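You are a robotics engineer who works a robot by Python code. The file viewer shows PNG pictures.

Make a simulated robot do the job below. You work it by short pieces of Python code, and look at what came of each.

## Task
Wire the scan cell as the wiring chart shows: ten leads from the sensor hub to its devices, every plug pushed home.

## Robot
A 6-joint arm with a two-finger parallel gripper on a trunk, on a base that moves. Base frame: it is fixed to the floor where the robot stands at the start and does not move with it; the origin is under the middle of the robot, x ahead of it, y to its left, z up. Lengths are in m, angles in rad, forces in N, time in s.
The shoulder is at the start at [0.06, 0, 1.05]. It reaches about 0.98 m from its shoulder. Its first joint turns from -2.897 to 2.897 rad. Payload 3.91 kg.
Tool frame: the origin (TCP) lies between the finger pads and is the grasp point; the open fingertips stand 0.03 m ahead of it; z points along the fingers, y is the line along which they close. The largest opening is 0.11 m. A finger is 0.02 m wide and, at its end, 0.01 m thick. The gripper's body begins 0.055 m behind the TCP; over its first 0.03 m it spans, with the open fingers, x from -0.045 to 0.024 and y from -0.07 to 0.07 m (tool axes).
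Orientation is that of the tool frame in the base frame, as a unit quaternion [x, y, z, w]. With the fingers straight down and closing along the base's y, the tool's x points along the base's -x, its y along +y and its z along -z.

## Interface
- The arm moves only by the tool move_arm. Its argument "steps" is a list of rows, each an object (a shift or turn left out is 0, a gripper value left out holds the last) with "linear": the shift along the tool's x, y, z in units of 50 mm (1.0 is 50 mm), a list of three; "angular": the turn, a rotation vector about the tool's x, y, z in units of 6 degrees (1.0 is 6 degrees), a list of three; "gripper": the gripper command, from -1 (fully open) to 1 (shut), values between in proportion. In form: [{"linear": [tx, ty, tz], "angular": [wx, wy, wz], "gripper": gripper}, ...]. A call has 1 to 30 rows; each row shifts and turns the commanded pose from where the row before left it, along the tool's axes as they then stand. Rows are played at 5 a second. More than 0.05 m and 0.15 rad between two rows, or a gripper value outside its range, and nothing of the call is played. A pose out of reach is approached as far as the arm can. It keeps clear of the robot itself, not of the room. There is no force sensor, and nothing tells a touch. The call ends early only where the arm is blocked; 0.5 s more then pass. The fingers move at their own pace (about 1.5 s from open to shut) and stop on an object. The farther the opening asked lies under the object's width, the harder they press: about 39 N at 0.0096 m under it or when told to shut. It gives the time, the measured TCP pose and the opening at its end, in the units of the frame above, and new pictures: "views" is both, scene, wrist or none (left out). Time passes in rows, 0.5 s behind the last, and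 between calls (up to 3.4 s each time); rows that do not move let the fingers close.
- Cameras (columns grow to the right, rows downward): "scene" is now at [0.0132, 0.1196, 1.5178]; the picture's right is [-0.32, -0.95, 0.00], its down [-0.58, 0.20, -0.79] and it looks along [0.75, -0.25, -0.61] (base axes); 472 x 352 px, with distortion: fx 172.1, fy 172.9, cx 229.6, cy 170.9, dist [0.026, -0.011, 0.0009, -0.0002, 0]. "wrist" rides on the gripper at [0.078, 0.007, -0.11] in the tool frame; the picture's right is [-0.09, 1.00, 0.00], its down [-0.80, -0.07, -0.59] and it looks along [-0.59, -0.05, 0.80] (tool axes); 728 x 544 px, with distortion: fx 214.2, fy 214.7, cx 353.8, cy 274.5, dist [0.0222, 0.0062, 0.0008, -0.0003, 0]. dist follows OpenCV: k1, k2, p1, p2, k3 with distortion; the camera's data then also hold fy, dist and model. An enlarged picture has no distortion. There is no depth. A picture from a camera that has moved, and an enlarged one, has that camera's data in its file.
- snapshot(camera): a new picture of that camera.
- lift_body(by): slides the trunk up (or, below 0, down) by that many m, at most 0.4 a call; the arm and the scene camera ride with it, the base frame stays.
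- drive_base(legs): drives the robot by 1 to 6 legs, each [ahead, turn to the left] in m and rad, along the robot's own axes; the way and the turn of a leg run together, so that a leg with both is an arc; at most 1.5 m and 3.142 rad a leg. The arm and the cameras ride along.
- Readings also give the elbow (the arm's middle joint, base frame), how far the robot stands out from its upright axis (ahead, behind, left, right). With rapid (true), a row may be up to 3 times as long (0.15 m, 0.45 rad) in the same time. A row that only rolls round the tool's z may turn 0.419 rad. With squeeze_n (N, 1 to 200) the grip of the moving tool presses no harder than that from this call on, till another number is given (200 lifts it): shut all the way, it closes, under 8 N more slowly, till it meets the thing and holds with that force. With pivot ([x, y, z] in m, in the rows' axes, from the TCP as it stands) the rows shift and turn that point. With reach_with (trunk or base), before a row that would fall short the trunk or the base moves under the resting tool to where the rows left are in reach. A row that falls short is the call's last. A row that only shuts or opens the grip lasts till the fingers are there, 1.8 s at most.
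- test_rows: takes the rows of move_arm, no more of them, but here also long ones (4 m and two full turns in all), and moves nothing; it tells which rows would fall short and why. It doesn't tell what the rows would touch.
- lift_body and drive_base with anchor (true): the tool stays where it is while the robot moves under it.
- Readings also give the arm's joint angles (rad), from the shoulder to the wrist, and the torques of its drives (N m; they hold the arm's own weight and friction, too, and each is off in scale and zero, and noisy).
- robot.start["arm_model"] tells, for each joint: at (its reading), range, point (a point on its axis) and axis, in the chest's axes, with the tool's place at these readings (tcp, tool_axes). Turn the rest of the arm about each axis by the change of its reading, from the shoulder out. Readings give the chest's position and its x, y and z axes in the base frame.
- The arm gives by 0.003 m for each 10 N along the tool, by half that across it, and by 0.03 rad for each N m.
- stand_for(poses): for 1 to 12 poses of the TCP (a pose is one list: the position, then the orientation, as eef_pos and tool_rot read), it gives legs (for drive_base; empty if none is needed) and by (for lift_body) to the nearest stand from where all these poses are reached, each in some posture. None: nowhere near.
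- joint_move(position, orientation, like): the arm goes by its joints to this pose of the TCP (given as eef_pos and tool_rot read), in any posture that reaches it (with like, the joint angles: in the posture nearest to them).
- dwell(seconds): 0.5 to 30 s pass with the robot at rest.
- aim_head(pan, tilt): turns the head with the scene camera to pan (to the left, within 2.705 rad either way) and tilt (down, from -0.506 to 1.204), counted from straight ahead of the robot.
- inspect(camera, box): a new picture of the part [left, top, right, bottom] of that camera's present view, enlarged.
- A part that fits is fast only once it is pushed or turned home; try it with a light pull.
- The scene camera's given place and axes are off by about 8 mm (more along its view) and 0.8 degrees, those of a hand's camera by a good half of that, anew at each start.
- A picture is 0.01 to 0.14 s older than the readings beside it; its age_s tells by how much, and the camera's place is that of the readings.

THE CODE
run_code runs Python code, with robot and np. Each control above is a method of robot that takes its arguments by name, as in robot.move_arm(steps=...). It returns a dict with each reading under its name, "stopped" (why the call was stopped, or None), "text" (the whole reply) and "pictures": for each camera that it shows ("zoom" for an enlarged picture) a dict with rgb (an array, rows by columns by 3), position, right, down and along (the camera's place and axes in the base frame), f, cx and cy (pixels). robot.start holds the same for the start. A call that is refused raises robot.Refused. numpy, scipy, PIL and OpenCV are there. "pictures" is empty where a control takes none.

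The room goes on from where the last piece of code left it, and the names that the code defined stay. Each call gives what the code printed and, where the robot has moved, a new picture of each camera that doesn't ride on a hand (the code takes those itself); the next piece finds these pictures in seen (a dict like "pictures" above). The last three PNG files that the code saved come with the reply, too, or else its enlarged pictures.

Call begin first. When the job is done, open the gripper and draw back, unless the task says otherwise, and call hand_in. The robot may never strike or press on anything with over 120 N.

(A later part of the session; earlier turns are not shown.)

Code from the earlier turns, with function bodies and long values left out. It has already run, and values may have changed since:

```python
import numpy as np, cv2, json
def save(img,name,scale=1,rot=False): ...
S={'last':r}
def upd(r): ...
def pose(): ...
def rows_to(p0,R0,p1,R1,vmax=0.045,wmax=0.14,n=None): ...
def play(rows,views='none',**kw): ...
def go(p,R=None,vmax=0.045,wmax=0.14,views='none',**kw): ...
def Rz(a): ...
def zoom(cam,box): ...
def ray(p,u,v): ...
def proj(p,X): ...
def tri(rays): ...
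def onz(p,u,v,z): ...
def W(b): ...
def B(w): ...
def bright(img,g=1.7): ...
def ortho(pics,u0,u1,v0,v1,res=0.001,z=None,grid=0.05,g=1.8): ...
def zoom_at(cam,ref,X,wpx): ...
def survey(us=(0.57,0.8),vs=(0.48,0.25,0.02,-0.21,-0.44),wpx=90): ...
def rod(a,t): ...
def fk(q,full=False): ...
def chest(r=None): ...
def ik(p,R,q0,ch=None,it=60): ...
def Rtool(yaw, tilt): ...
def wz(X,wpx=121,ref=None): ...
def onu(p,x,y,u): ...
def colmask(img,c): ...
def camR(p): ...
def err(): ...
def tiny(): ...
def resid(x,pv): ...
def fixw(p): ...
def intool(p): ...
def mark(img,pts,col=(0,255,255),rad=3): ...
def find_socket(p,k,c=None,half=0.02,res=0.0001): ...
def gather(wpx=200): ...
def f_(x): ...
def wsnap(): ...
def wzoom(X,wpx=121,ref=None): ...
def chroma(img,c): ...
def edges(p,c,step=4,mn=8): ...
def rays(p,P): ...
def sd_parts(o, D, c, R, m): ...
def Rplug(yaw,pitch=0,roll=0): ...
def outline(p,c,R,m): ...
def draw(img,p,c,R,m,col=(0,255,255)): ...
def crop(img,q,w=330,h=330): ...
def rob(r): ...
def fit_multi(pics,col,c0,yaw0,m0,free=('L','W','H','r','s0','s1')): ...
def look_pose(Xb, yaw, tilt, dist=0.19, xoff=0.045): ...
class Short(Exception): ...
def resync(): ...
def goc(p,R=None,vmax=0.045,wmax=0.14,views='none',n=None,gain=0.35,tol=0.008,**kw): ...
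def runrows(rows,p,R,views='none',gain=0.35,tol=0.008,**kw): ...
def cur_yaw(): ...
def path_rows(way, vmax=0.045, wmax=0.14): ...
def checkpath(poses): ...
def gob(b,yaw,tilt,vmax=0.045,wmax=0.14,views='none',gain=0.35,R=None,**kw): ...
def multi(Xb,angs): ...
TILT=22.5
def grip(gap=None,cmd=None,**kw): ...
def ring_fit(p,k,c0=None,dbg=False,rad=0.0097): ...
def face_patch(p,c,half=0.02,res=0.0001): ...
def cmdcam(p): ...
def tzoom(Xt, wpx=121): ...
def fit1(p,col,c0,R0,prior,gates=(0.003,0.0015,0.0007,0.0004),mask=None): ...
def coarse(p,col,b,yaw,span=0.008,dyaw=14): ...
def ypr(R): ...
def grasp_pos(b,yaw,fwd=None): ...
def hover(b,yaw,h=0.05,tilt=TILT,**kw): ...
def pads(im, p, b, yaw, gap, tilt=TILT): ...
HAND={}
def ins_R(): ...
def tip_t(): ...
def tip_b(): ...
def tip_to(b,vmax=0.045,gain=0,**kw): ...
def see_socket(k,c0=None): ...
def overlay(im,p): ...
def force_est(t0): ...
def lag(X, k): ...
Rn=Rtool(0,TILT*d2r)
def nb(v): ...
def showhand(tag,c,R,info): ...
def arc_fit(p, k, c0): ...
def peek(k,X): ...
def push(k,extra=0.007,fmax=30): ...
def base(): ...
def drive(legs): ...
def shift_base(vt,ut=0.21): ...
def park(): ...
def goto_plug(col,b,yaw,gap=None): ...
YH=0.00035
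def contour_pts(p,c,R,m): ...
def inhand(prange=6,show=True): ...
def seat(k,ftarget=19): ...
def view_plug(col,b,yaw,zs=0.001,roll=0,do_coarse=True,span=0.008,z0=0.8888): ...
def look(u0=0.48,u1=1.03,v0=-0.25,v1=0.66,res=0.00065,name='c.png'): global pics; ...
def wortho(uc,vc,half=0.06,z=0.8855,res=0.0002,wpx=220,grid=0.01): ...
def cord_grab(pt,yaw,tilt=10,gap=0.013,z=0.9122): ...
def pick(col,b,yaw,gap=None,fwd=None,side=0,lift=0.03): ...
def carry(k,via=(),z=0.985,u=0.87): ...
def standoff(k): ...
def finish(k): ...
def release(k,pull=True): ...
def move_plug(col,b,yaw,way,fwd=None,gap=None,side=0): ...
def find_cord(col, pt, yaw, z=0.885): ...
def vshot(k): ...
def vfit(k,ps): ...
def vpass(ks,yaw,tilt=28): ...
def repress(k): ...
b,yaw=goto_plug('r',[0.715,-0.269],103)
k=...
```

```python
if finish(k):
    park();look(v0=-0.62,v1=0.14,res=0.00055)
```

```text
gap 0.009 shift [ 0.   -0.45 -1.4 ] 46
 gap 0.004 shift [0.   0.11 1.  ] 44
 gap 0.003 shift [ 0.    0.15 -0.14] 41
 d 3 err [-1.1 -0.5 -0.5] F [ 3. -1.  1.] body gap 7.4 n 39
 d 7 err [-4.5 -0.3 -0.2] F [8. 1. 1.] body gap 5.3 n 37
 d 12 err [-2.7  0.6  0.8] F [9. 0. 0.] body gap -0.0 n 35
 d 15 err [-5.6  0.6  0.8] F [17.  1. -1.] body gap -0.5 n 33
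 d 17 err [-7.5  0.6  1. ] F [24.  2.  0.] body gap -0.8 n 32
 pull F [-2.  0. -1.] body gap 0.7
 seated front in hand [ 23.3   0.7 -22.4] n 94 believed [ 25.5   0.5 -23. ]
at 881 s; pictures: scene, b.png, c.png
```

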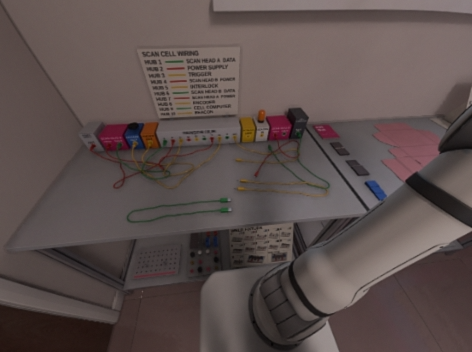

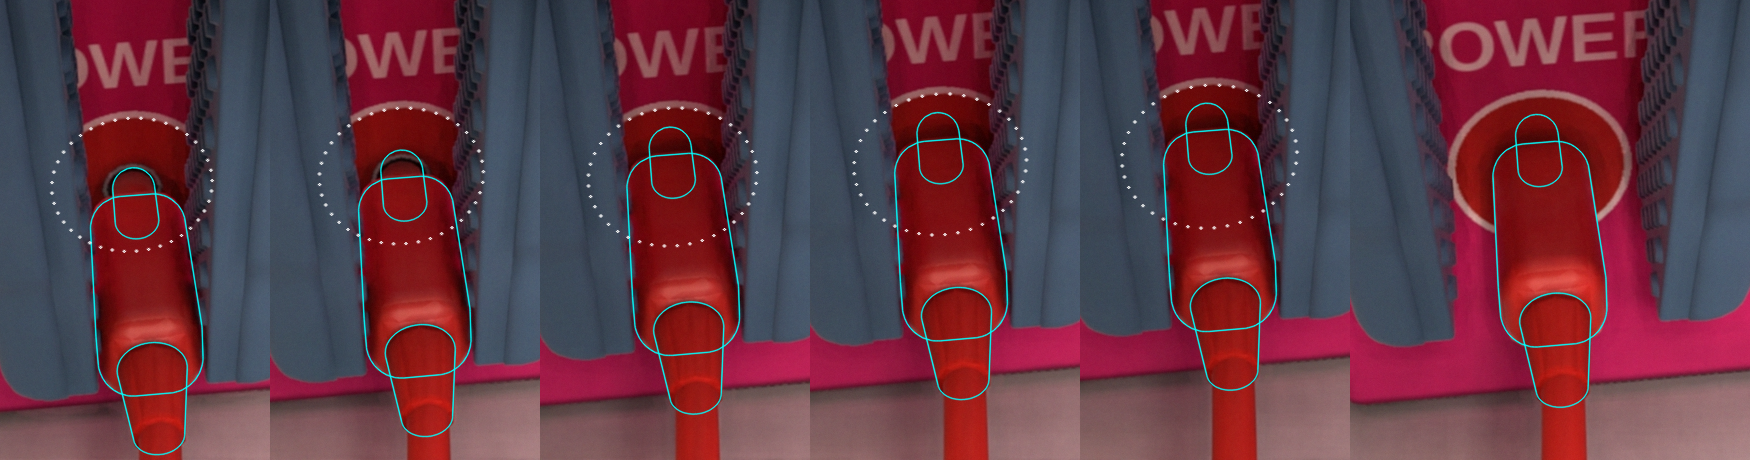

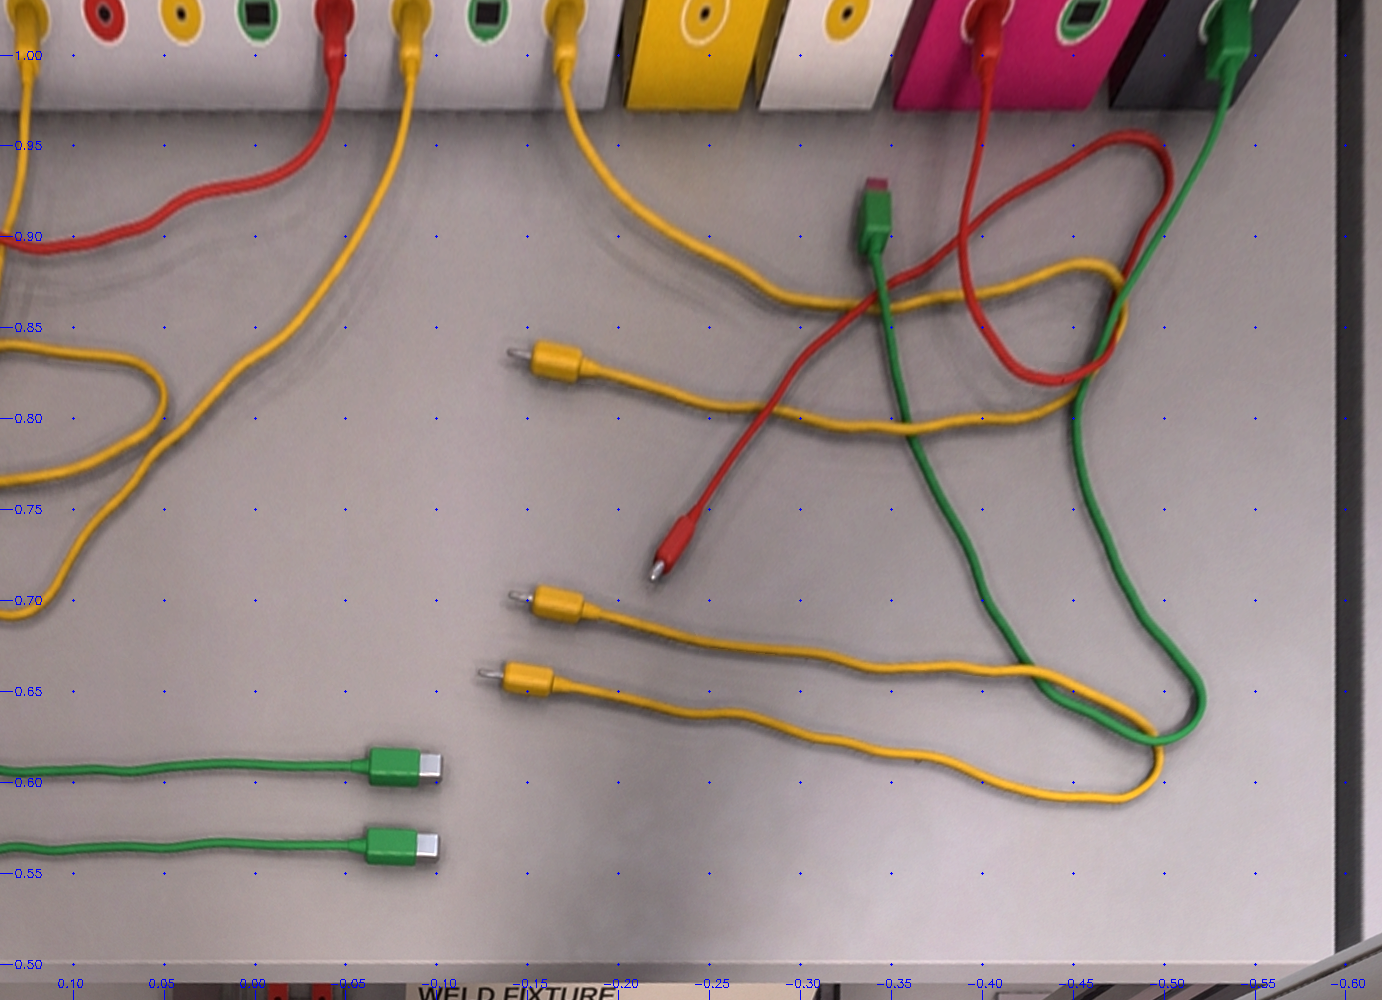

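```python
b,yaw=goto_plug('g',[0.910,-0.342],3)
if S['info']['n']>180:
    pick('g',b,yaw)
    k='H9';carry(k,[([0.87,-0.24,0.975],15)],z=0.97,u=0.88)
```

```text
plug g [ 0.9048 -0.3412  0.8879] ypr [-4.5 -9.7  0.5] n 299 299 med 0.031
plug g [ 0.9048 -0.3399  0.8912] ypr [-4.6 -9.9 -0. ] n 282 282 med 0.031
down: z 0.9105 err [-1.5  0.   0.6] F [ 1. -0. -5.]
open free front [ 27.6   0.9 -24.7] ypr [ 0.2 -9.8  0.3] n 241 273 med 0.061
open front [ 25.9   0.8 -23.6] ypr [ -0.1 -10.8   0. ] n 211 267 med 0.064
gap 0.0138
in hand front [ 26.1   0.3 -23.5] pitch -11.1 score 0.87 moved 0.2
in hand front [ 26.1   0.4 -23.5] pitch -11.1 score 0.80 moved -0.0
H9 u ring/read/eef (mm) [-1.1  0.6 -0.4] n 64 X-SK [-0.42  0.12 -0.27]
at 900 s; pictures: scene, a.png, c.png
```

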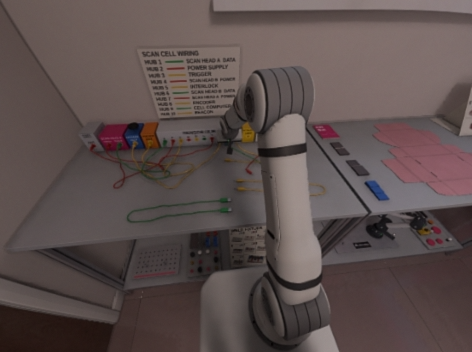

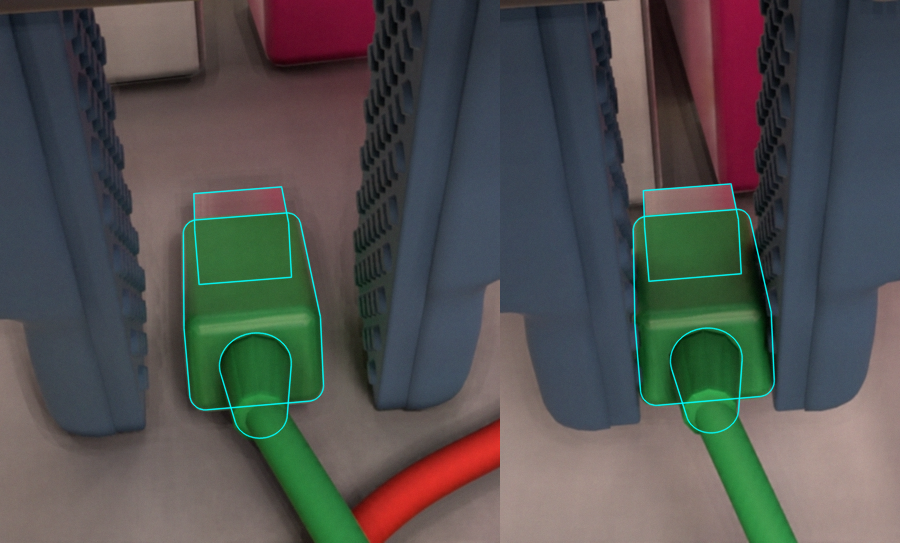

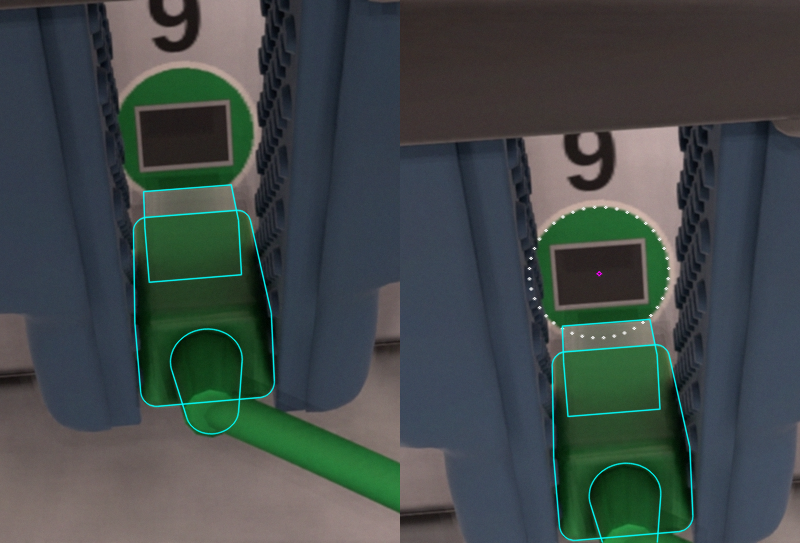

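```python
if finish(k):
    park();look(v0=-0.62,v1=0.14,res=0.00055)
```

```text
gap 0.009 shift [0.   0.44 1.82] 54
 gap 0.004 shift [ 0.   -0.14 -1.2 ] 57
 gap 0.003 shift [ 0.   -0.13  0.33] 55
 d 3 err [-0.3 -0.9 -0.2] F [ 2. -0. -1.] body gap 10.6 n 53
 d 7 err [-1.6 -0.3  1.1] F [ 5. -0. -1.] body gap 7.3 n 53
 d 14 err [-4.9 -0.6 -1.1] F [8. 1. 1.] body gap 2.1 n 48
 d 17 err [-5.   0.1 -1. ] F [13. -1.  1.] body gap 0.2 n 43
 d 19 err [-6.8  0.1 -0.9] F [19. -2. -1.] body gap -0.3 n 37
 pull F [-4.  1.  1.] body gap 1.4
 seated front in hand [ 26.3   0.5 -22.7] n 72 believed [ 26.1   0.4 -23.5]
at 918 s; pictures: scene, b.png, c.png
```

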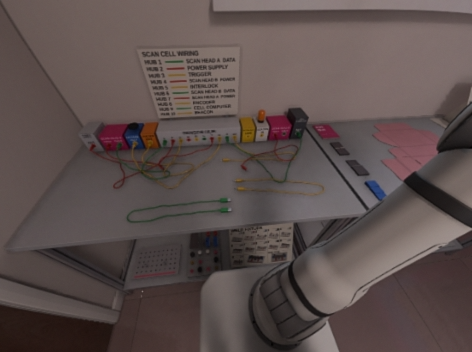

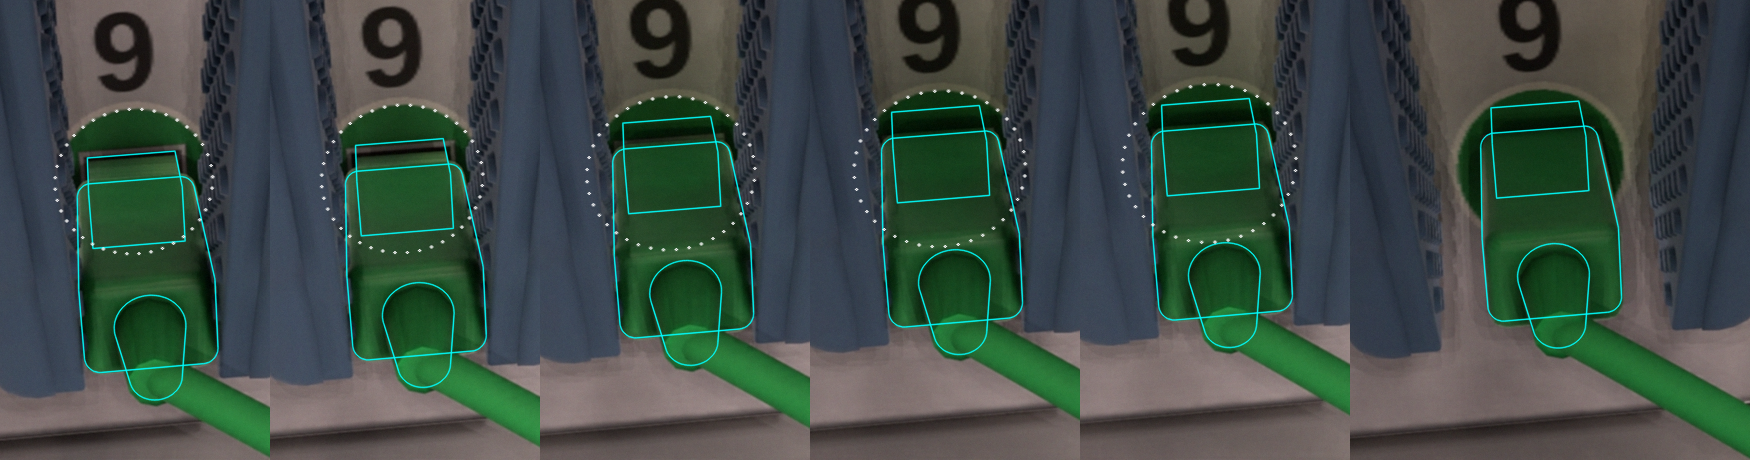

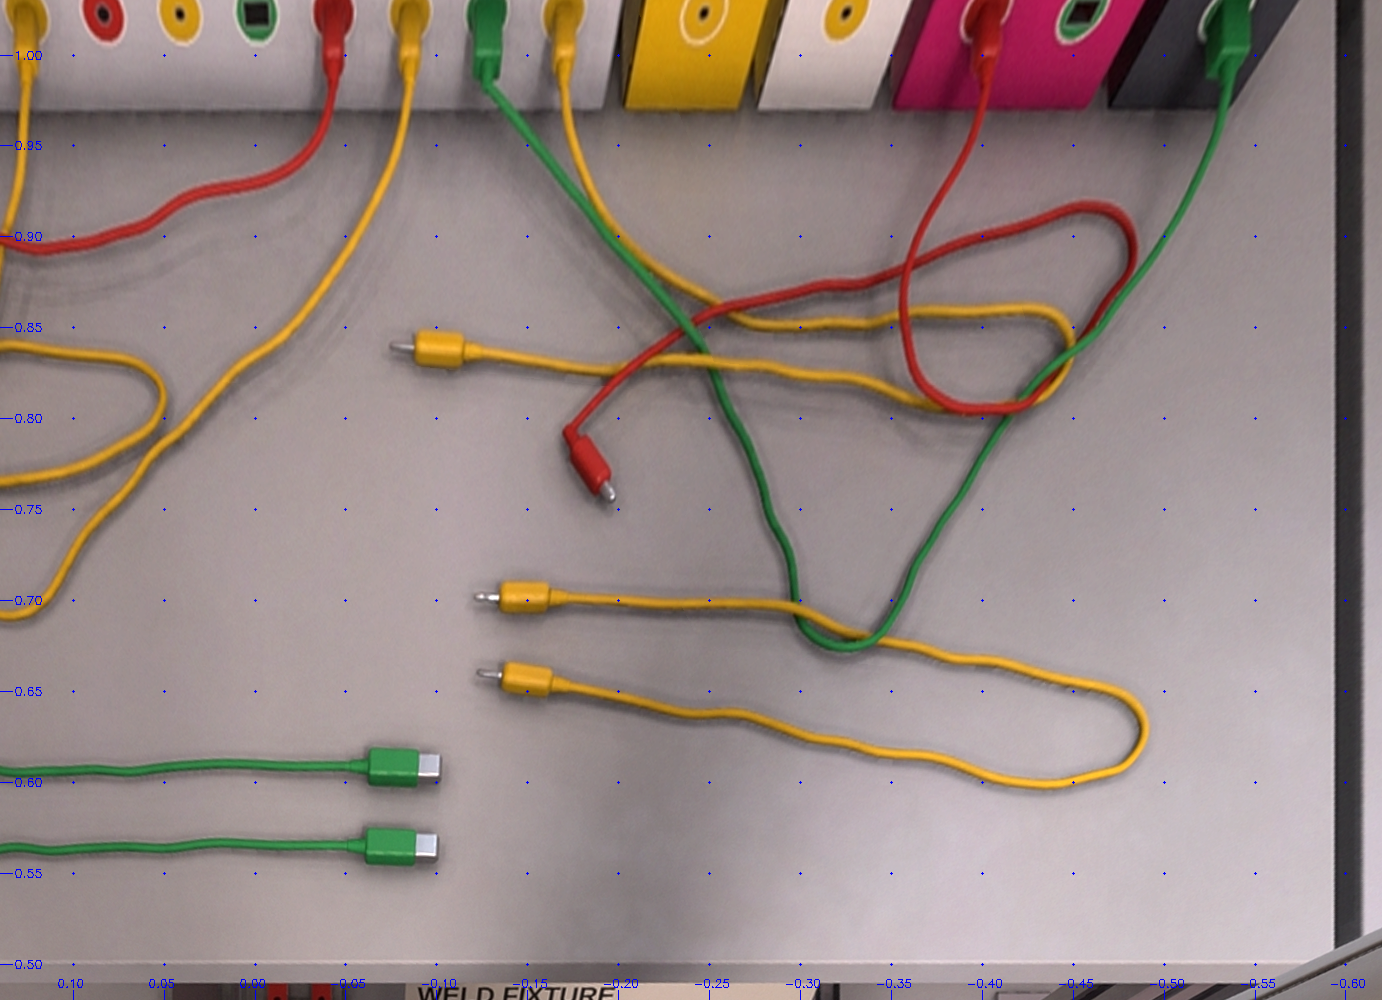

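```python
gob([0.7,-0.25,1.08],-40,10)
b,yaw=goto_plug('r',[0.773,-0.185],-148)
if S['info']['n']>180:
    pick('r',b,yaw)
    gob([0.79,-0.17,1.0],yaw,TILT,vmax=0.015)
    r=gob([0.80,-0.14,1.0],-60,TILT,vmax=0.015,wmax=0.12)
    r=gob([0.82,-0.07,0.99],0,TILT,vmax=0.015,wmax=0.12);t0=np.array(r['joint torques'])
    r=gob([0.85,0.0,0.98],0,TILT,vmax=0.012,views='both');print(err(),r['finger_gap'])
    z=zoom_at('scene',r['pictures']['scene'],W([0.85,-0.25,0.89]),130);save(bright(z['rgb'],1.8),'b.png',2)
```

```text
plug r [ 0.7732 -0.1842  0.8881] ypr [-146.1    0.7   -1.1] n 262 263 med 0.029
plug r [ 0.7731 -0.1841  0.8877] ypr [-146.     1.     0.5] n 259 260 med 0.035
down: z 0.9105 err [2.2 2.6 1.1] F [ 0.  0. -2.]
open free front [ 29.7   1.4 -24.9] ypr [0.3 2.8 1.5] n 248 250 med 0.026
open front [ 26.5   1.5 -23. ] ypr [ 0.2 -0.4 -0.3] n 177 249 med 0.100
gap 0.0107
in hand front [ 26.3   0.5 -23.3] pitch -0.7 score 0.99 moved -0.3
(array([-0.6279,  1.3212,  0.39  ]), array([ 1.0131, -1.2526, -1.0526])) 0.0107
at 938 s; pictures: scene, a.png, b.png
```

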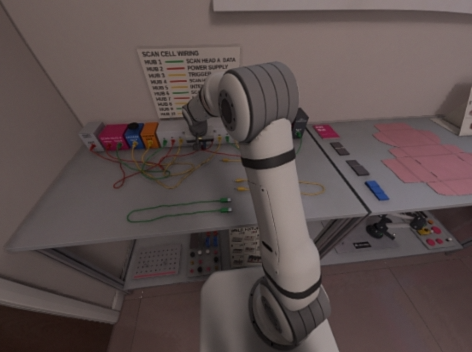

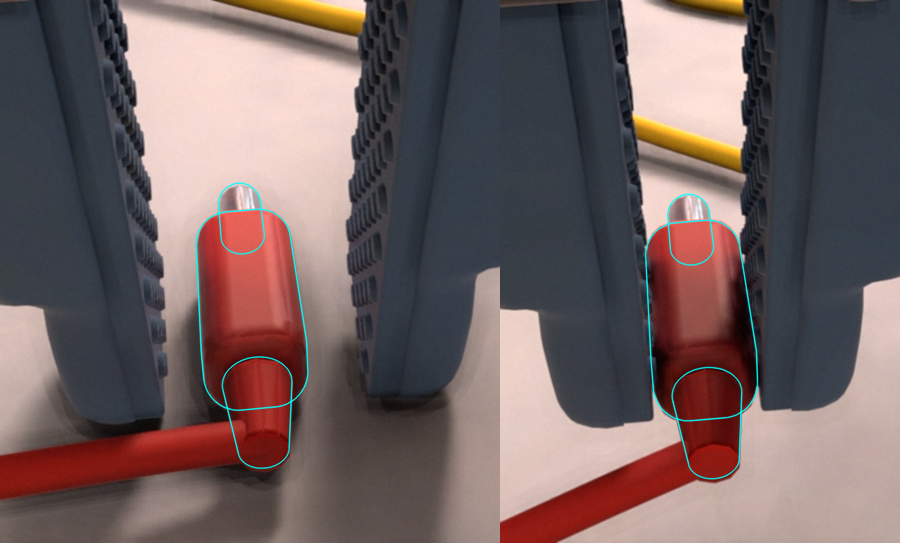

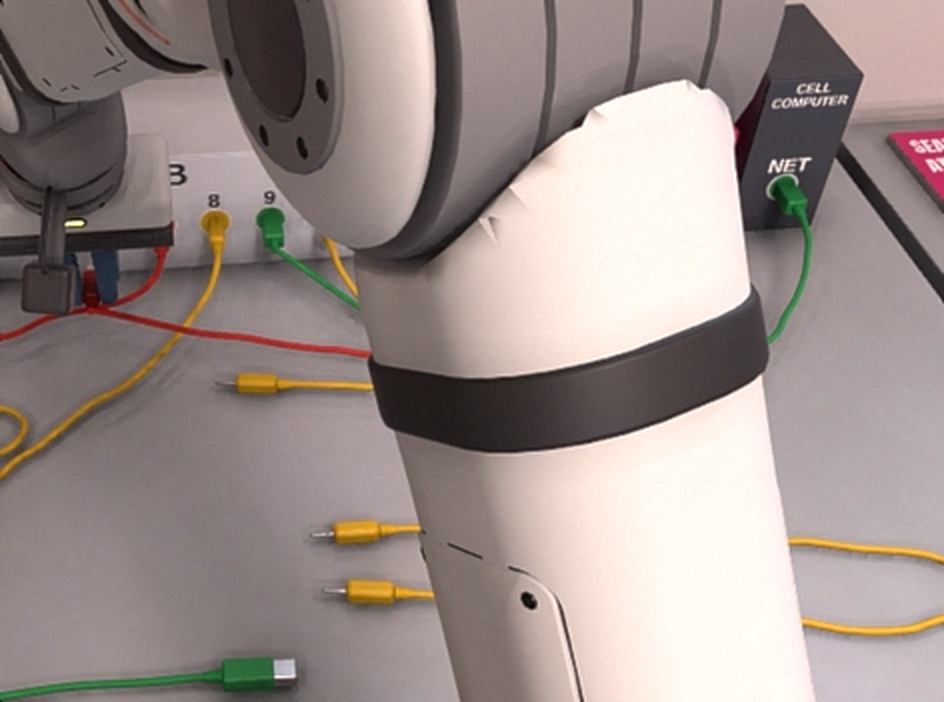

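```python
t0=np.array(S['last']['joint torques'])
for v in (0.04,0.08,0.11):
    r=gob([0.85,v,0.98],0,TILT,vmax=0.01,gain=0,views='wrist');tq=np.array(r['joint torques']);print(v,err()[0],tq)
    if abs(tq[0]-t0[0])>2.5 or abs(err()[0][1])>3.5: print('taut');break
w=fixw(r['pictures']['wrist'])
z=wzoom(W([0.87,-0.25,0.89]),300);save(bright(z['rgb'],1.6),'b.png',1.3,rot=True)
```

```text
0.04 [1.232 0.543 0.5  ] [  0.34 -20.21  -0.41  -9.72  -0.06  -0.38  -0.04]
0.08 [-1.2064  1.13   -0.2   ] [  0.36 -21.38  -0.67  -9.55  -0.05  -0.37  -0.02]
0.11 [-0.3675  1.1691 -0.4   ] [  0.74 -21.62  -0.56  -9.83  -0.09  -0.35  -0.05]
at 942 s; pictures: scene, b.png
```

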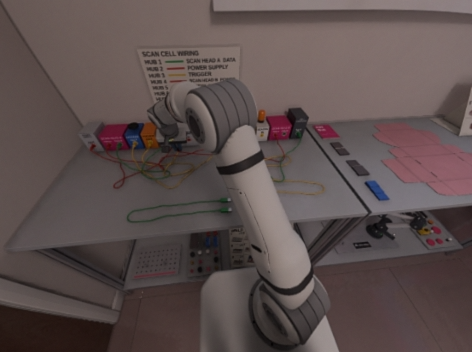

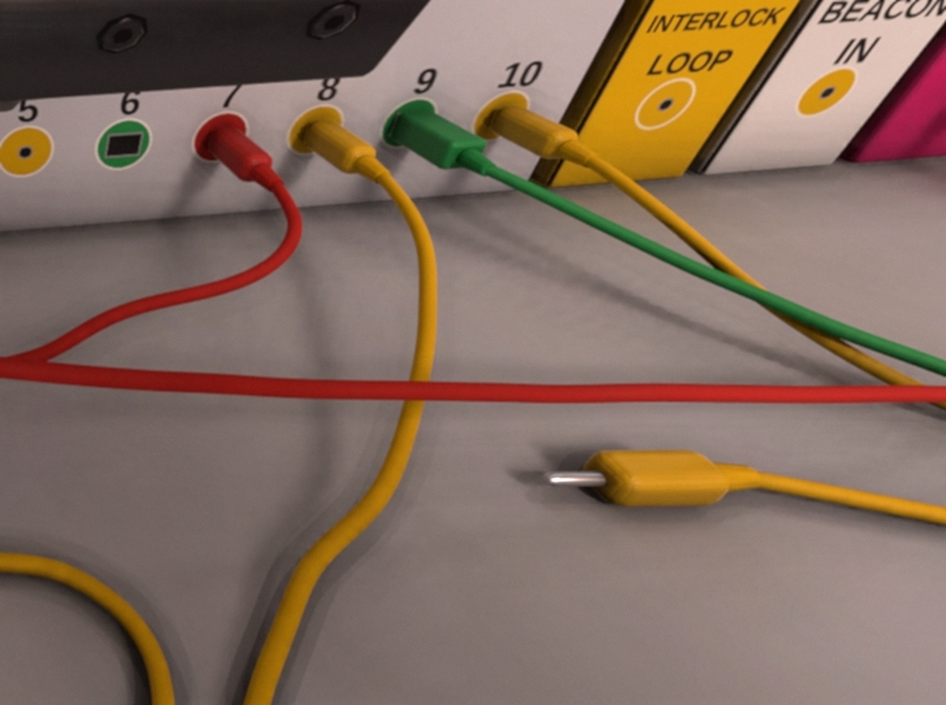

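```python
k='H4';carry(k,z=0.98,u=0.88)
```

```text
in hand front [ 26.2   0.5 -23.4] pitch -0.2 score 0.84 moved -0.2
H4 u ring/read/eef (mm) [-1.6 -0.6  0.1] n 64 X-SK [-0.96 -0.34  1.62]
at 945 s; pictures: scene, c.png
```

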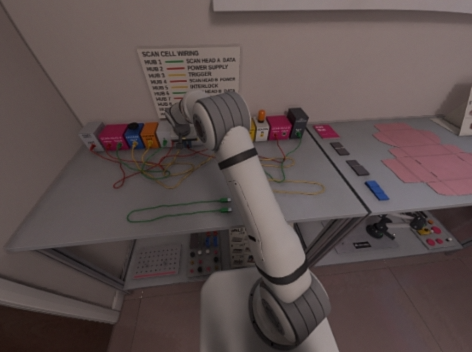

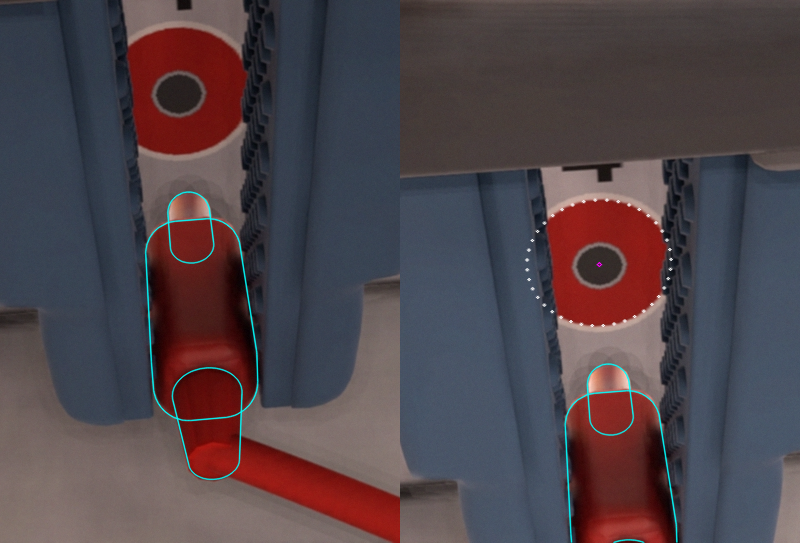

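```python
if finish(k):
    park();look(v0=-0.62,v1=0.14,res=0.00055)
```

```text
gap 0.009 shift [ 0.   -0.74 -0.56] 43
 gap 0.004 shift [ 0.   -0.23  0.82] 43
 gap 0.003 shift [ 0.   -0.31 -0.82] 40
 d 3 err [-1.1  1.6 -0.2] F [ 3. -3. -2.] body gap 8.2 n 37
 d 7 err [-1.3  0.7  0.9] F [ 8. -4.  1.] body gap 5.5 n 37
 d 12 err [-3.3  1.4 -1.2] F [10. -2.  0.] body gap 1.6 n 36
 d 15 err [-4.6  0.7  0. ] F [14. -2. -1.] body gap -0.4 n 33
 d 17 err [-6.5  0.8  0.1] F [18. -4.  1.] body gap -0.7 n 34
 pull F [-3. -3. -1.] body gap 0.5
 seated front in hand [ 25.3   2.9 -22.9] n 71 believed [ 26.2   0.5 -23.4]
at 962 s; pictures: scene, b.png, c.png
```

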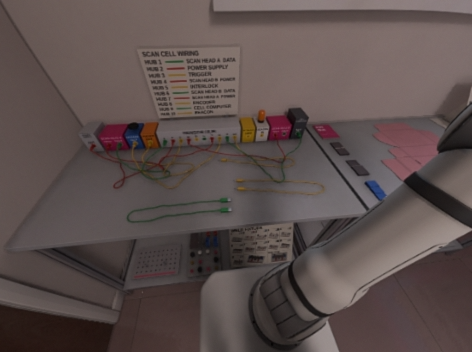

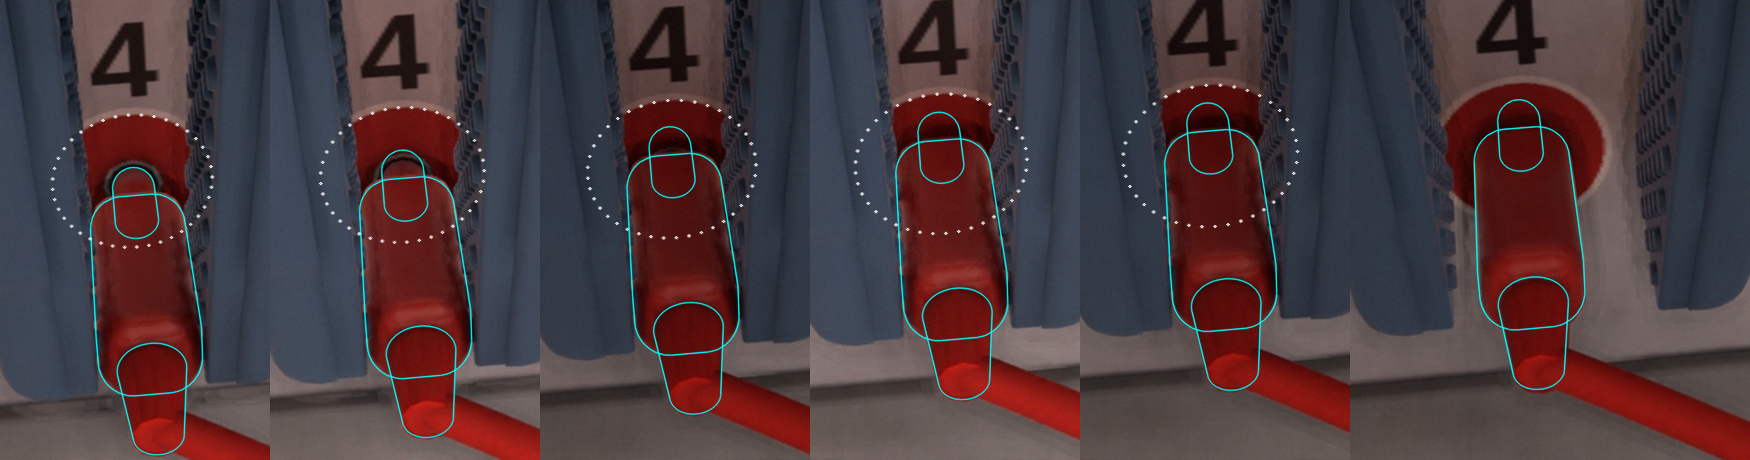

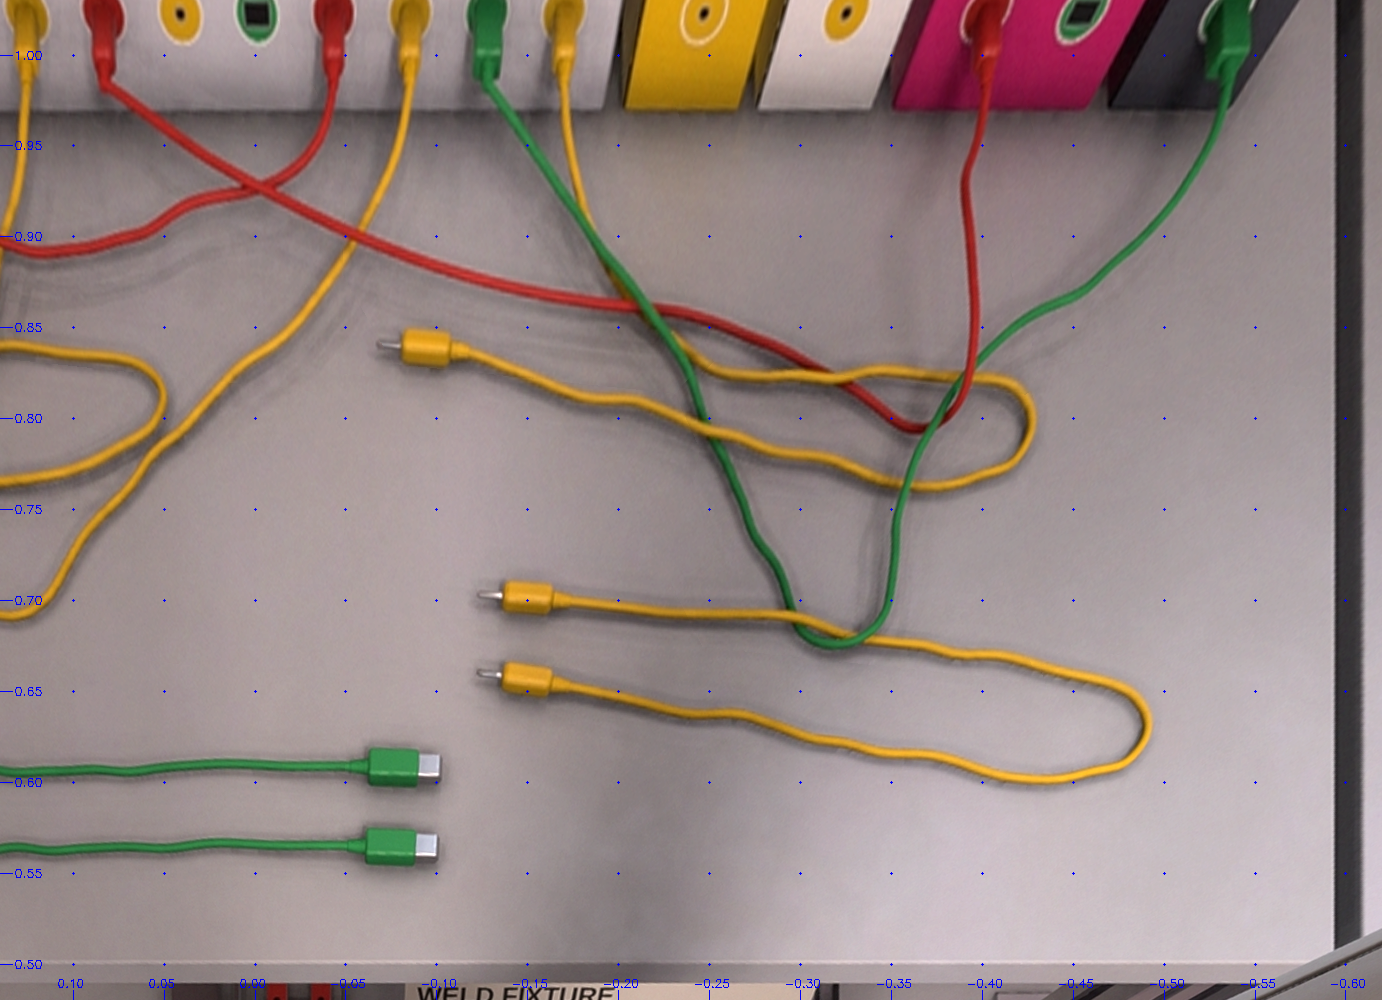

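```python
b,yaw=goto_plug('y',[0.837,-0.094],90)
if S['info']['n']>180:
    pick('y',b,yaw)
    k='BE';carry(k,[([0.80,-0.2,1.0],45)],z=0.98,u=0.87)
```

```text
plug y [ 0.8385 -0.0941  0.8889] ypr [84.5 -0.  -0.5] n 264 264 med 0.023
plug y [ 0.8381 -0.0946  0.8884] ypr [84.5 -0.4 -0.1] n 264 264 med 0.026
down: z 0.9105 err [0.2 0.  4.5] F [ 0. -3. -9.]
open free front [ 26.8   0.3 -27.1] ypr [0.3 1.5 0.2] n 264 264 med 0.033
open front [ 20.6   0.6 -23.2] ypr [ 0.3 -5.3 -3.7] n 148 180 med 0.066
gap 0.0105
in hand front [ 21.    0.7 -23. ] pitch -6.5 score 0.74 moved 0.6
in hand front [ 21.    0.7 -22.5] pitch -4.5 score 0.86 moved -0.0
BE u ring/read/eef (mm) [0.4 1.7 0.3] n 72 X-SK [0.69 0.55 1.03]
at 981 s; pictures: scene, a.png, c.png
```

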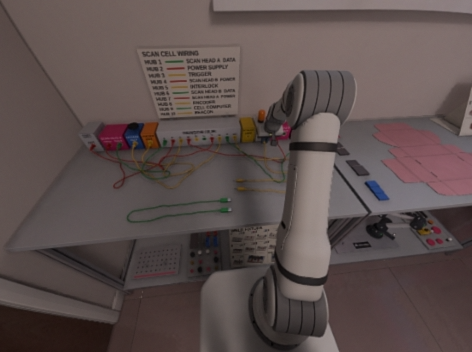

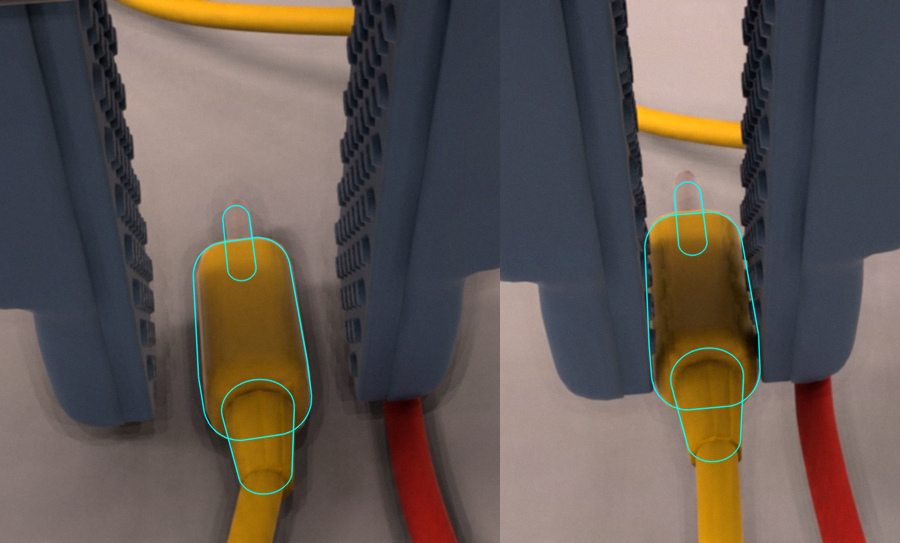

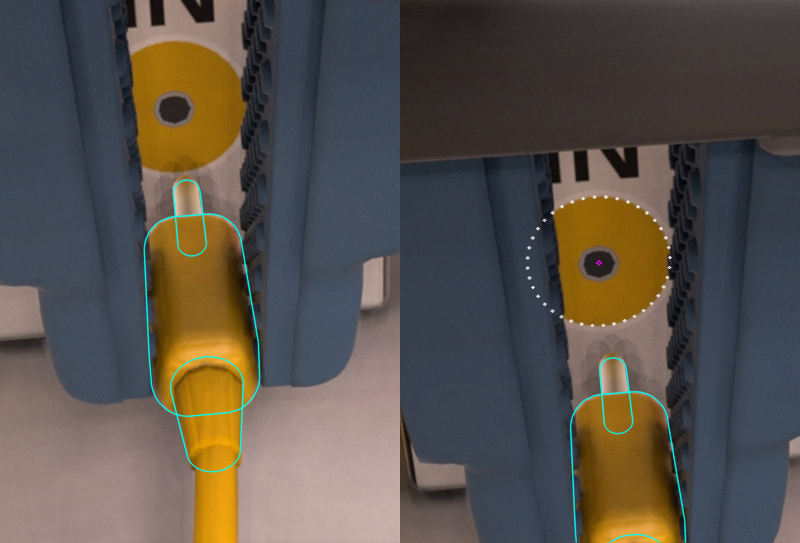

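```python
HAND['R']=Rn.T@Rplug(0,0);HAND['c']=Rn.T@W([0.0109,YH,-0.0258])
i1,i2=standoff(k);save(np.hstack([i2,i1]),'c.png',rot=True)
```

```text
in hand front [ 25.3   0.5 -25.6] pitch -1.0 score 0.94 moved 0.6
BE u ring/read/eef (mm) [-0.1  1.8  0.5] n 67 X-SK [ 0.46 -1.23 -0.16]
at 983 s; pictures: scene, c.png
```

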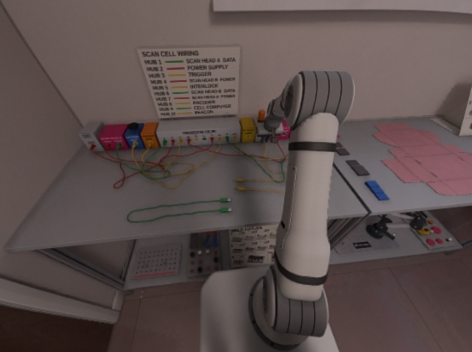

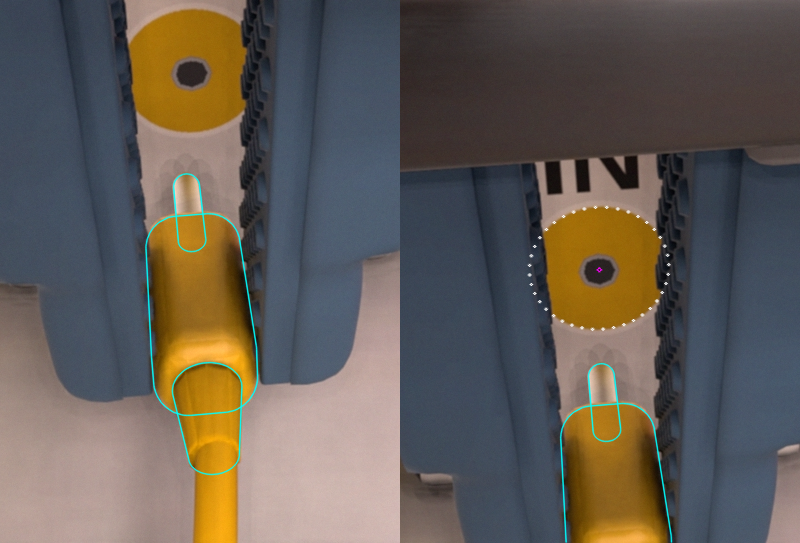

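```python
if finish(k):
    park();look(v0=-0.62,v1=0.3,res=0.00065)
```

```text
gap 0.009 shift [0.   2.14 0.52] 42
 gap 0.004 shift [ 0.   -0.8  -0.95] 43
 gap 0.003 shift [ 0.   -0.2   0.55] 42
 d 3 err [-2.7 -1.2  2.1] F [ 2.  0. -0.] body gap 11.6 n 40
 d 7 err [-4.4 -0.8  1.6] F [ 4.  0. -1.] body gap 9.2 n 38
 d 16 err [-3.8 -0.7  1.5] F [9. 3. 1.] body gap 0.4 n 33
 d 19 err [-6.1 -0.4  1.7] F [13.  2. -0.] body gap -0.5 n 33
 d 21 err [-8.  -0.4  1.7] F [15.  2. -0.] body gap -0.8 n 32
 d 23 err [-10.   -0.3   1.9] F [21.  3.  0.] body gap -1.1
 pull F [ 0.  0. -0.] body gap 0.3
 seated front in hand [ 23.3  -0.4 -26.3] n 93 believed [ 25.3   0.5 -25.6]
at 1001 s; pictures: scene, b.png, c.png
```

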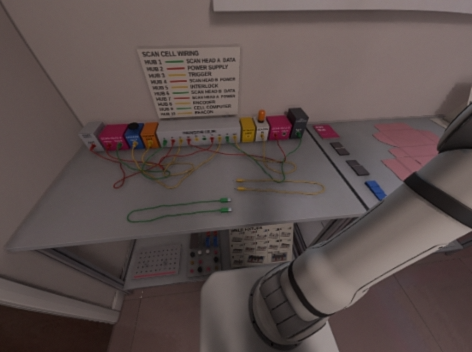

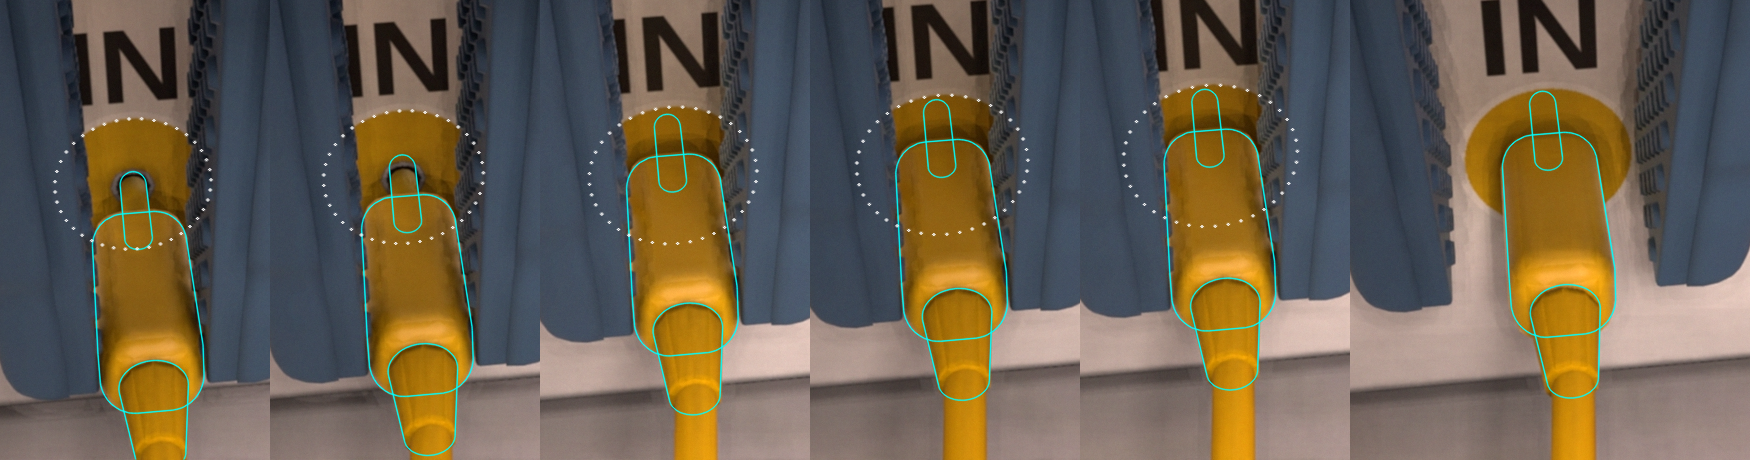

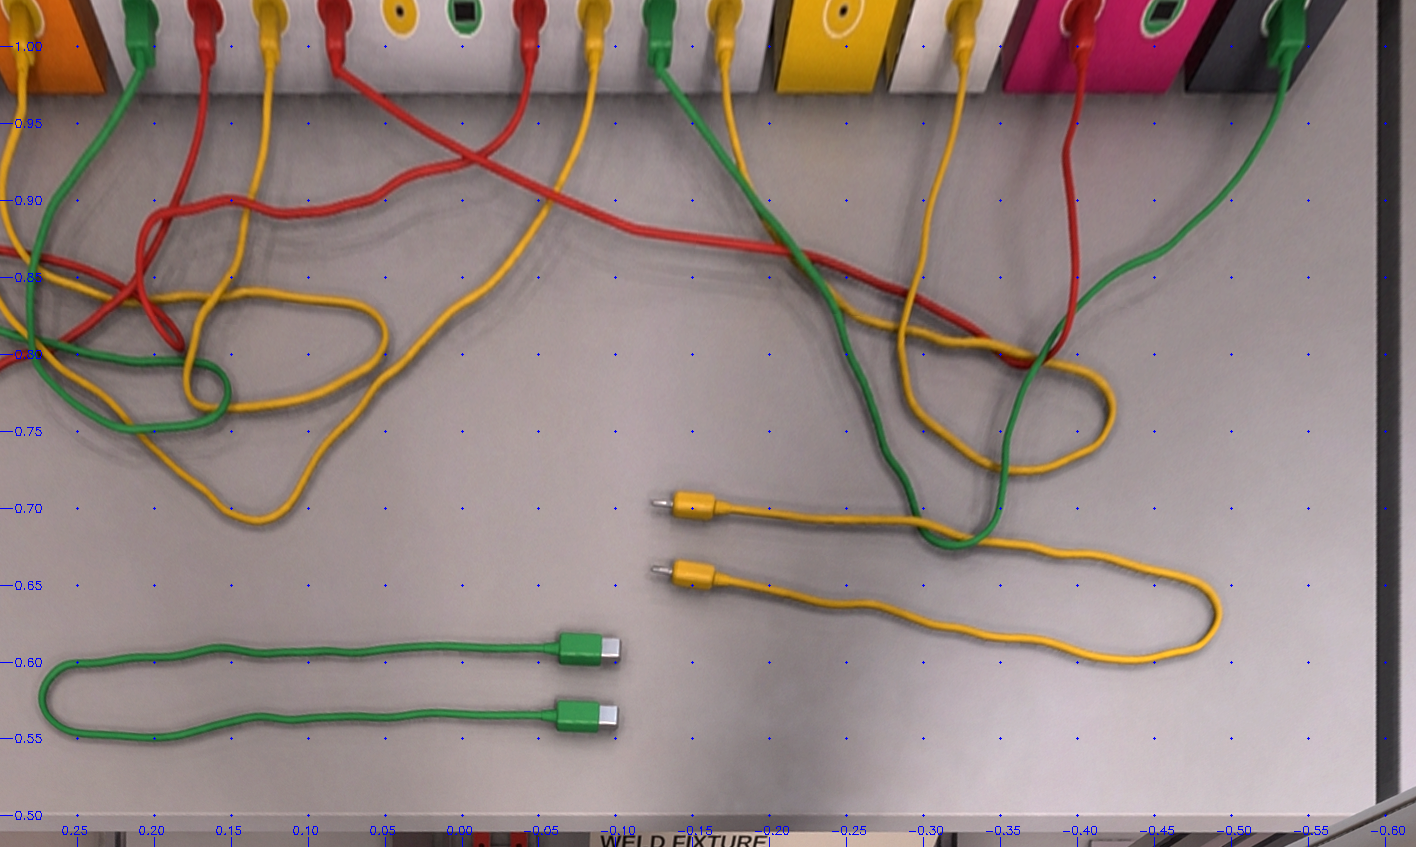

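```python
b,yaw=goto_plug('y',[0.701,-0.151],86)
if S['info']['n']>180:
    pick('y',b,yaw)
    k='IL';carry(k,[([0.78,-0.19,0.985],35)],z=0.97,u=0.87)
```

```text
plug y [ 0.6997 -0.1502  0.8902] ypr [85.7  0.7 -0.6] n 264 264 med 0.025
plug y [ 0.6999 -0.1497  0.8897] ypr [85.5  0.5  0. ] n 265 265 med 0.031
down: z 0.9105 err [-0.1 -0.6  1.2] F [ 0. -1. -7.]
open free front [ 25.5   0.1 -23.7] ypr [ 0.1  2.1 -1.5] n 241 256 med 0.035
open front [ 24.1   0.1 -22.8] ypr [ 0.1  0.1 -1. ] n 240 256 med 0.074
gap 0.0108
in hand front [ 24.2   0.5 -22.9] pitch -0.6 score 0.81 moved 0.1
in hand front [ 24.1   0.5 -23. ] pitch -0.4 score 0.81 moved -0.2
IL u ring/read/eef (mm) [-0.5  0.6  0.9] n 68 X-SK [0.   0.09 1.08]
at 1019 s; pictures: scene, a.png, c.png
```

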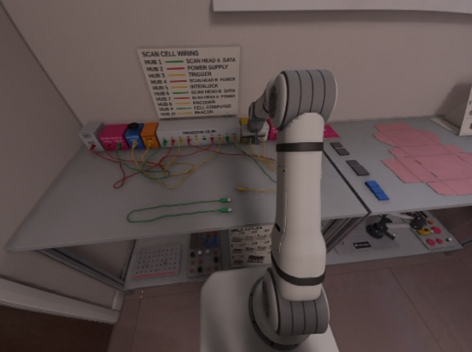

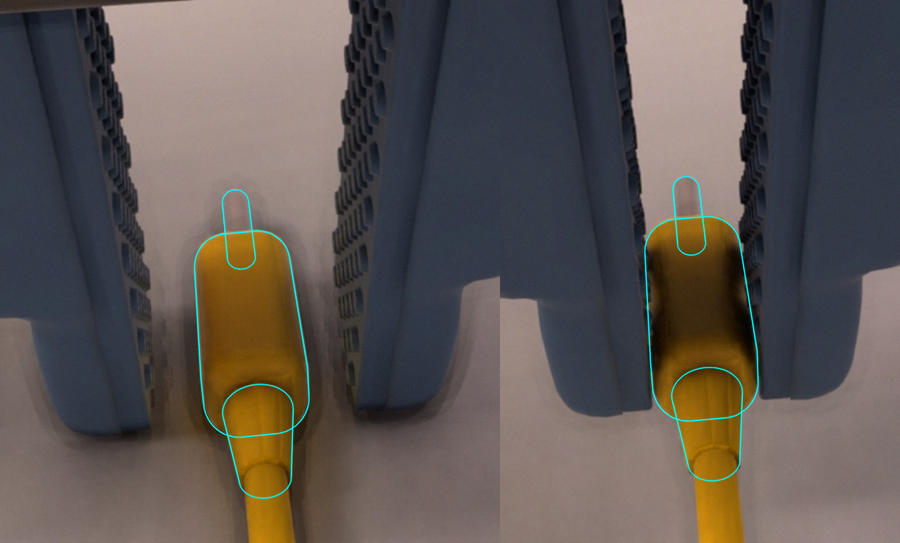

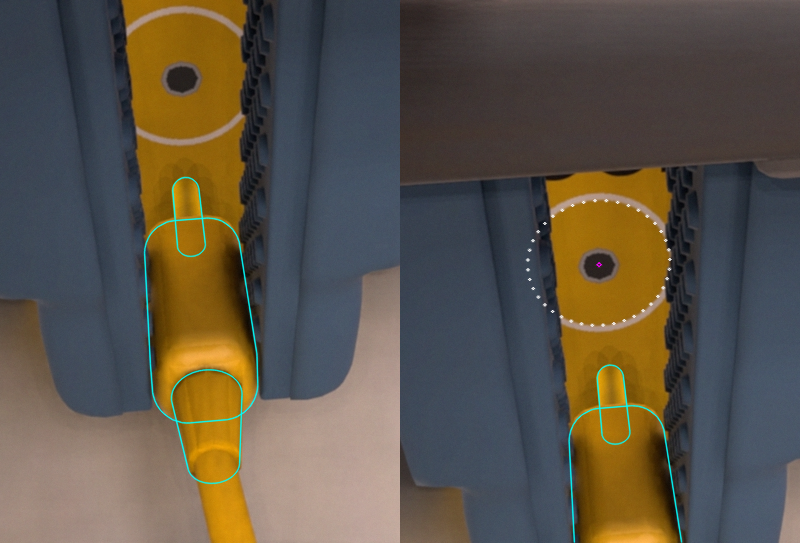

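```python
if finish(k):
    park();look(v0=-0.62,v1=0.3,res=0.00065)
```

```text
gap 0.009 shift [ 0.   -0.79  0.51] 44
 gap 0.004 shift [ 0.   -0.06  0.91] 46
 gap 0.003 shift [ 0.    0.06 -1.02] 44
 d 3 err [-2.3  0.3  0.2] F [ 1. -1. -0.] body gap 11.3 n 38
 d 7 err [-1.5  1.6  0.7] F [ 2. -3.  1.] body gap 7.6 n 38
 d 16 err [-5.3  1.1  0.1] F [ 9. -4.  1.] body gap 1.5 n 33
 d 19 err [-5.4  1.8 -0.1] F [14. -2.  2.] body gap -0.5 n 32
 d 21 err [-7.2  1.8 -0. ] F [20. -2.  2.] body gap -0.8 n 32
 pull F [-3. -2.  2.] body gap 0.5
 seated front in hand [ 22.9   0.8 -23.2] n 88 believed [ 24.1   0.5 -23. ]
at 1036 s; pictures: scene, b.png, c.png
```

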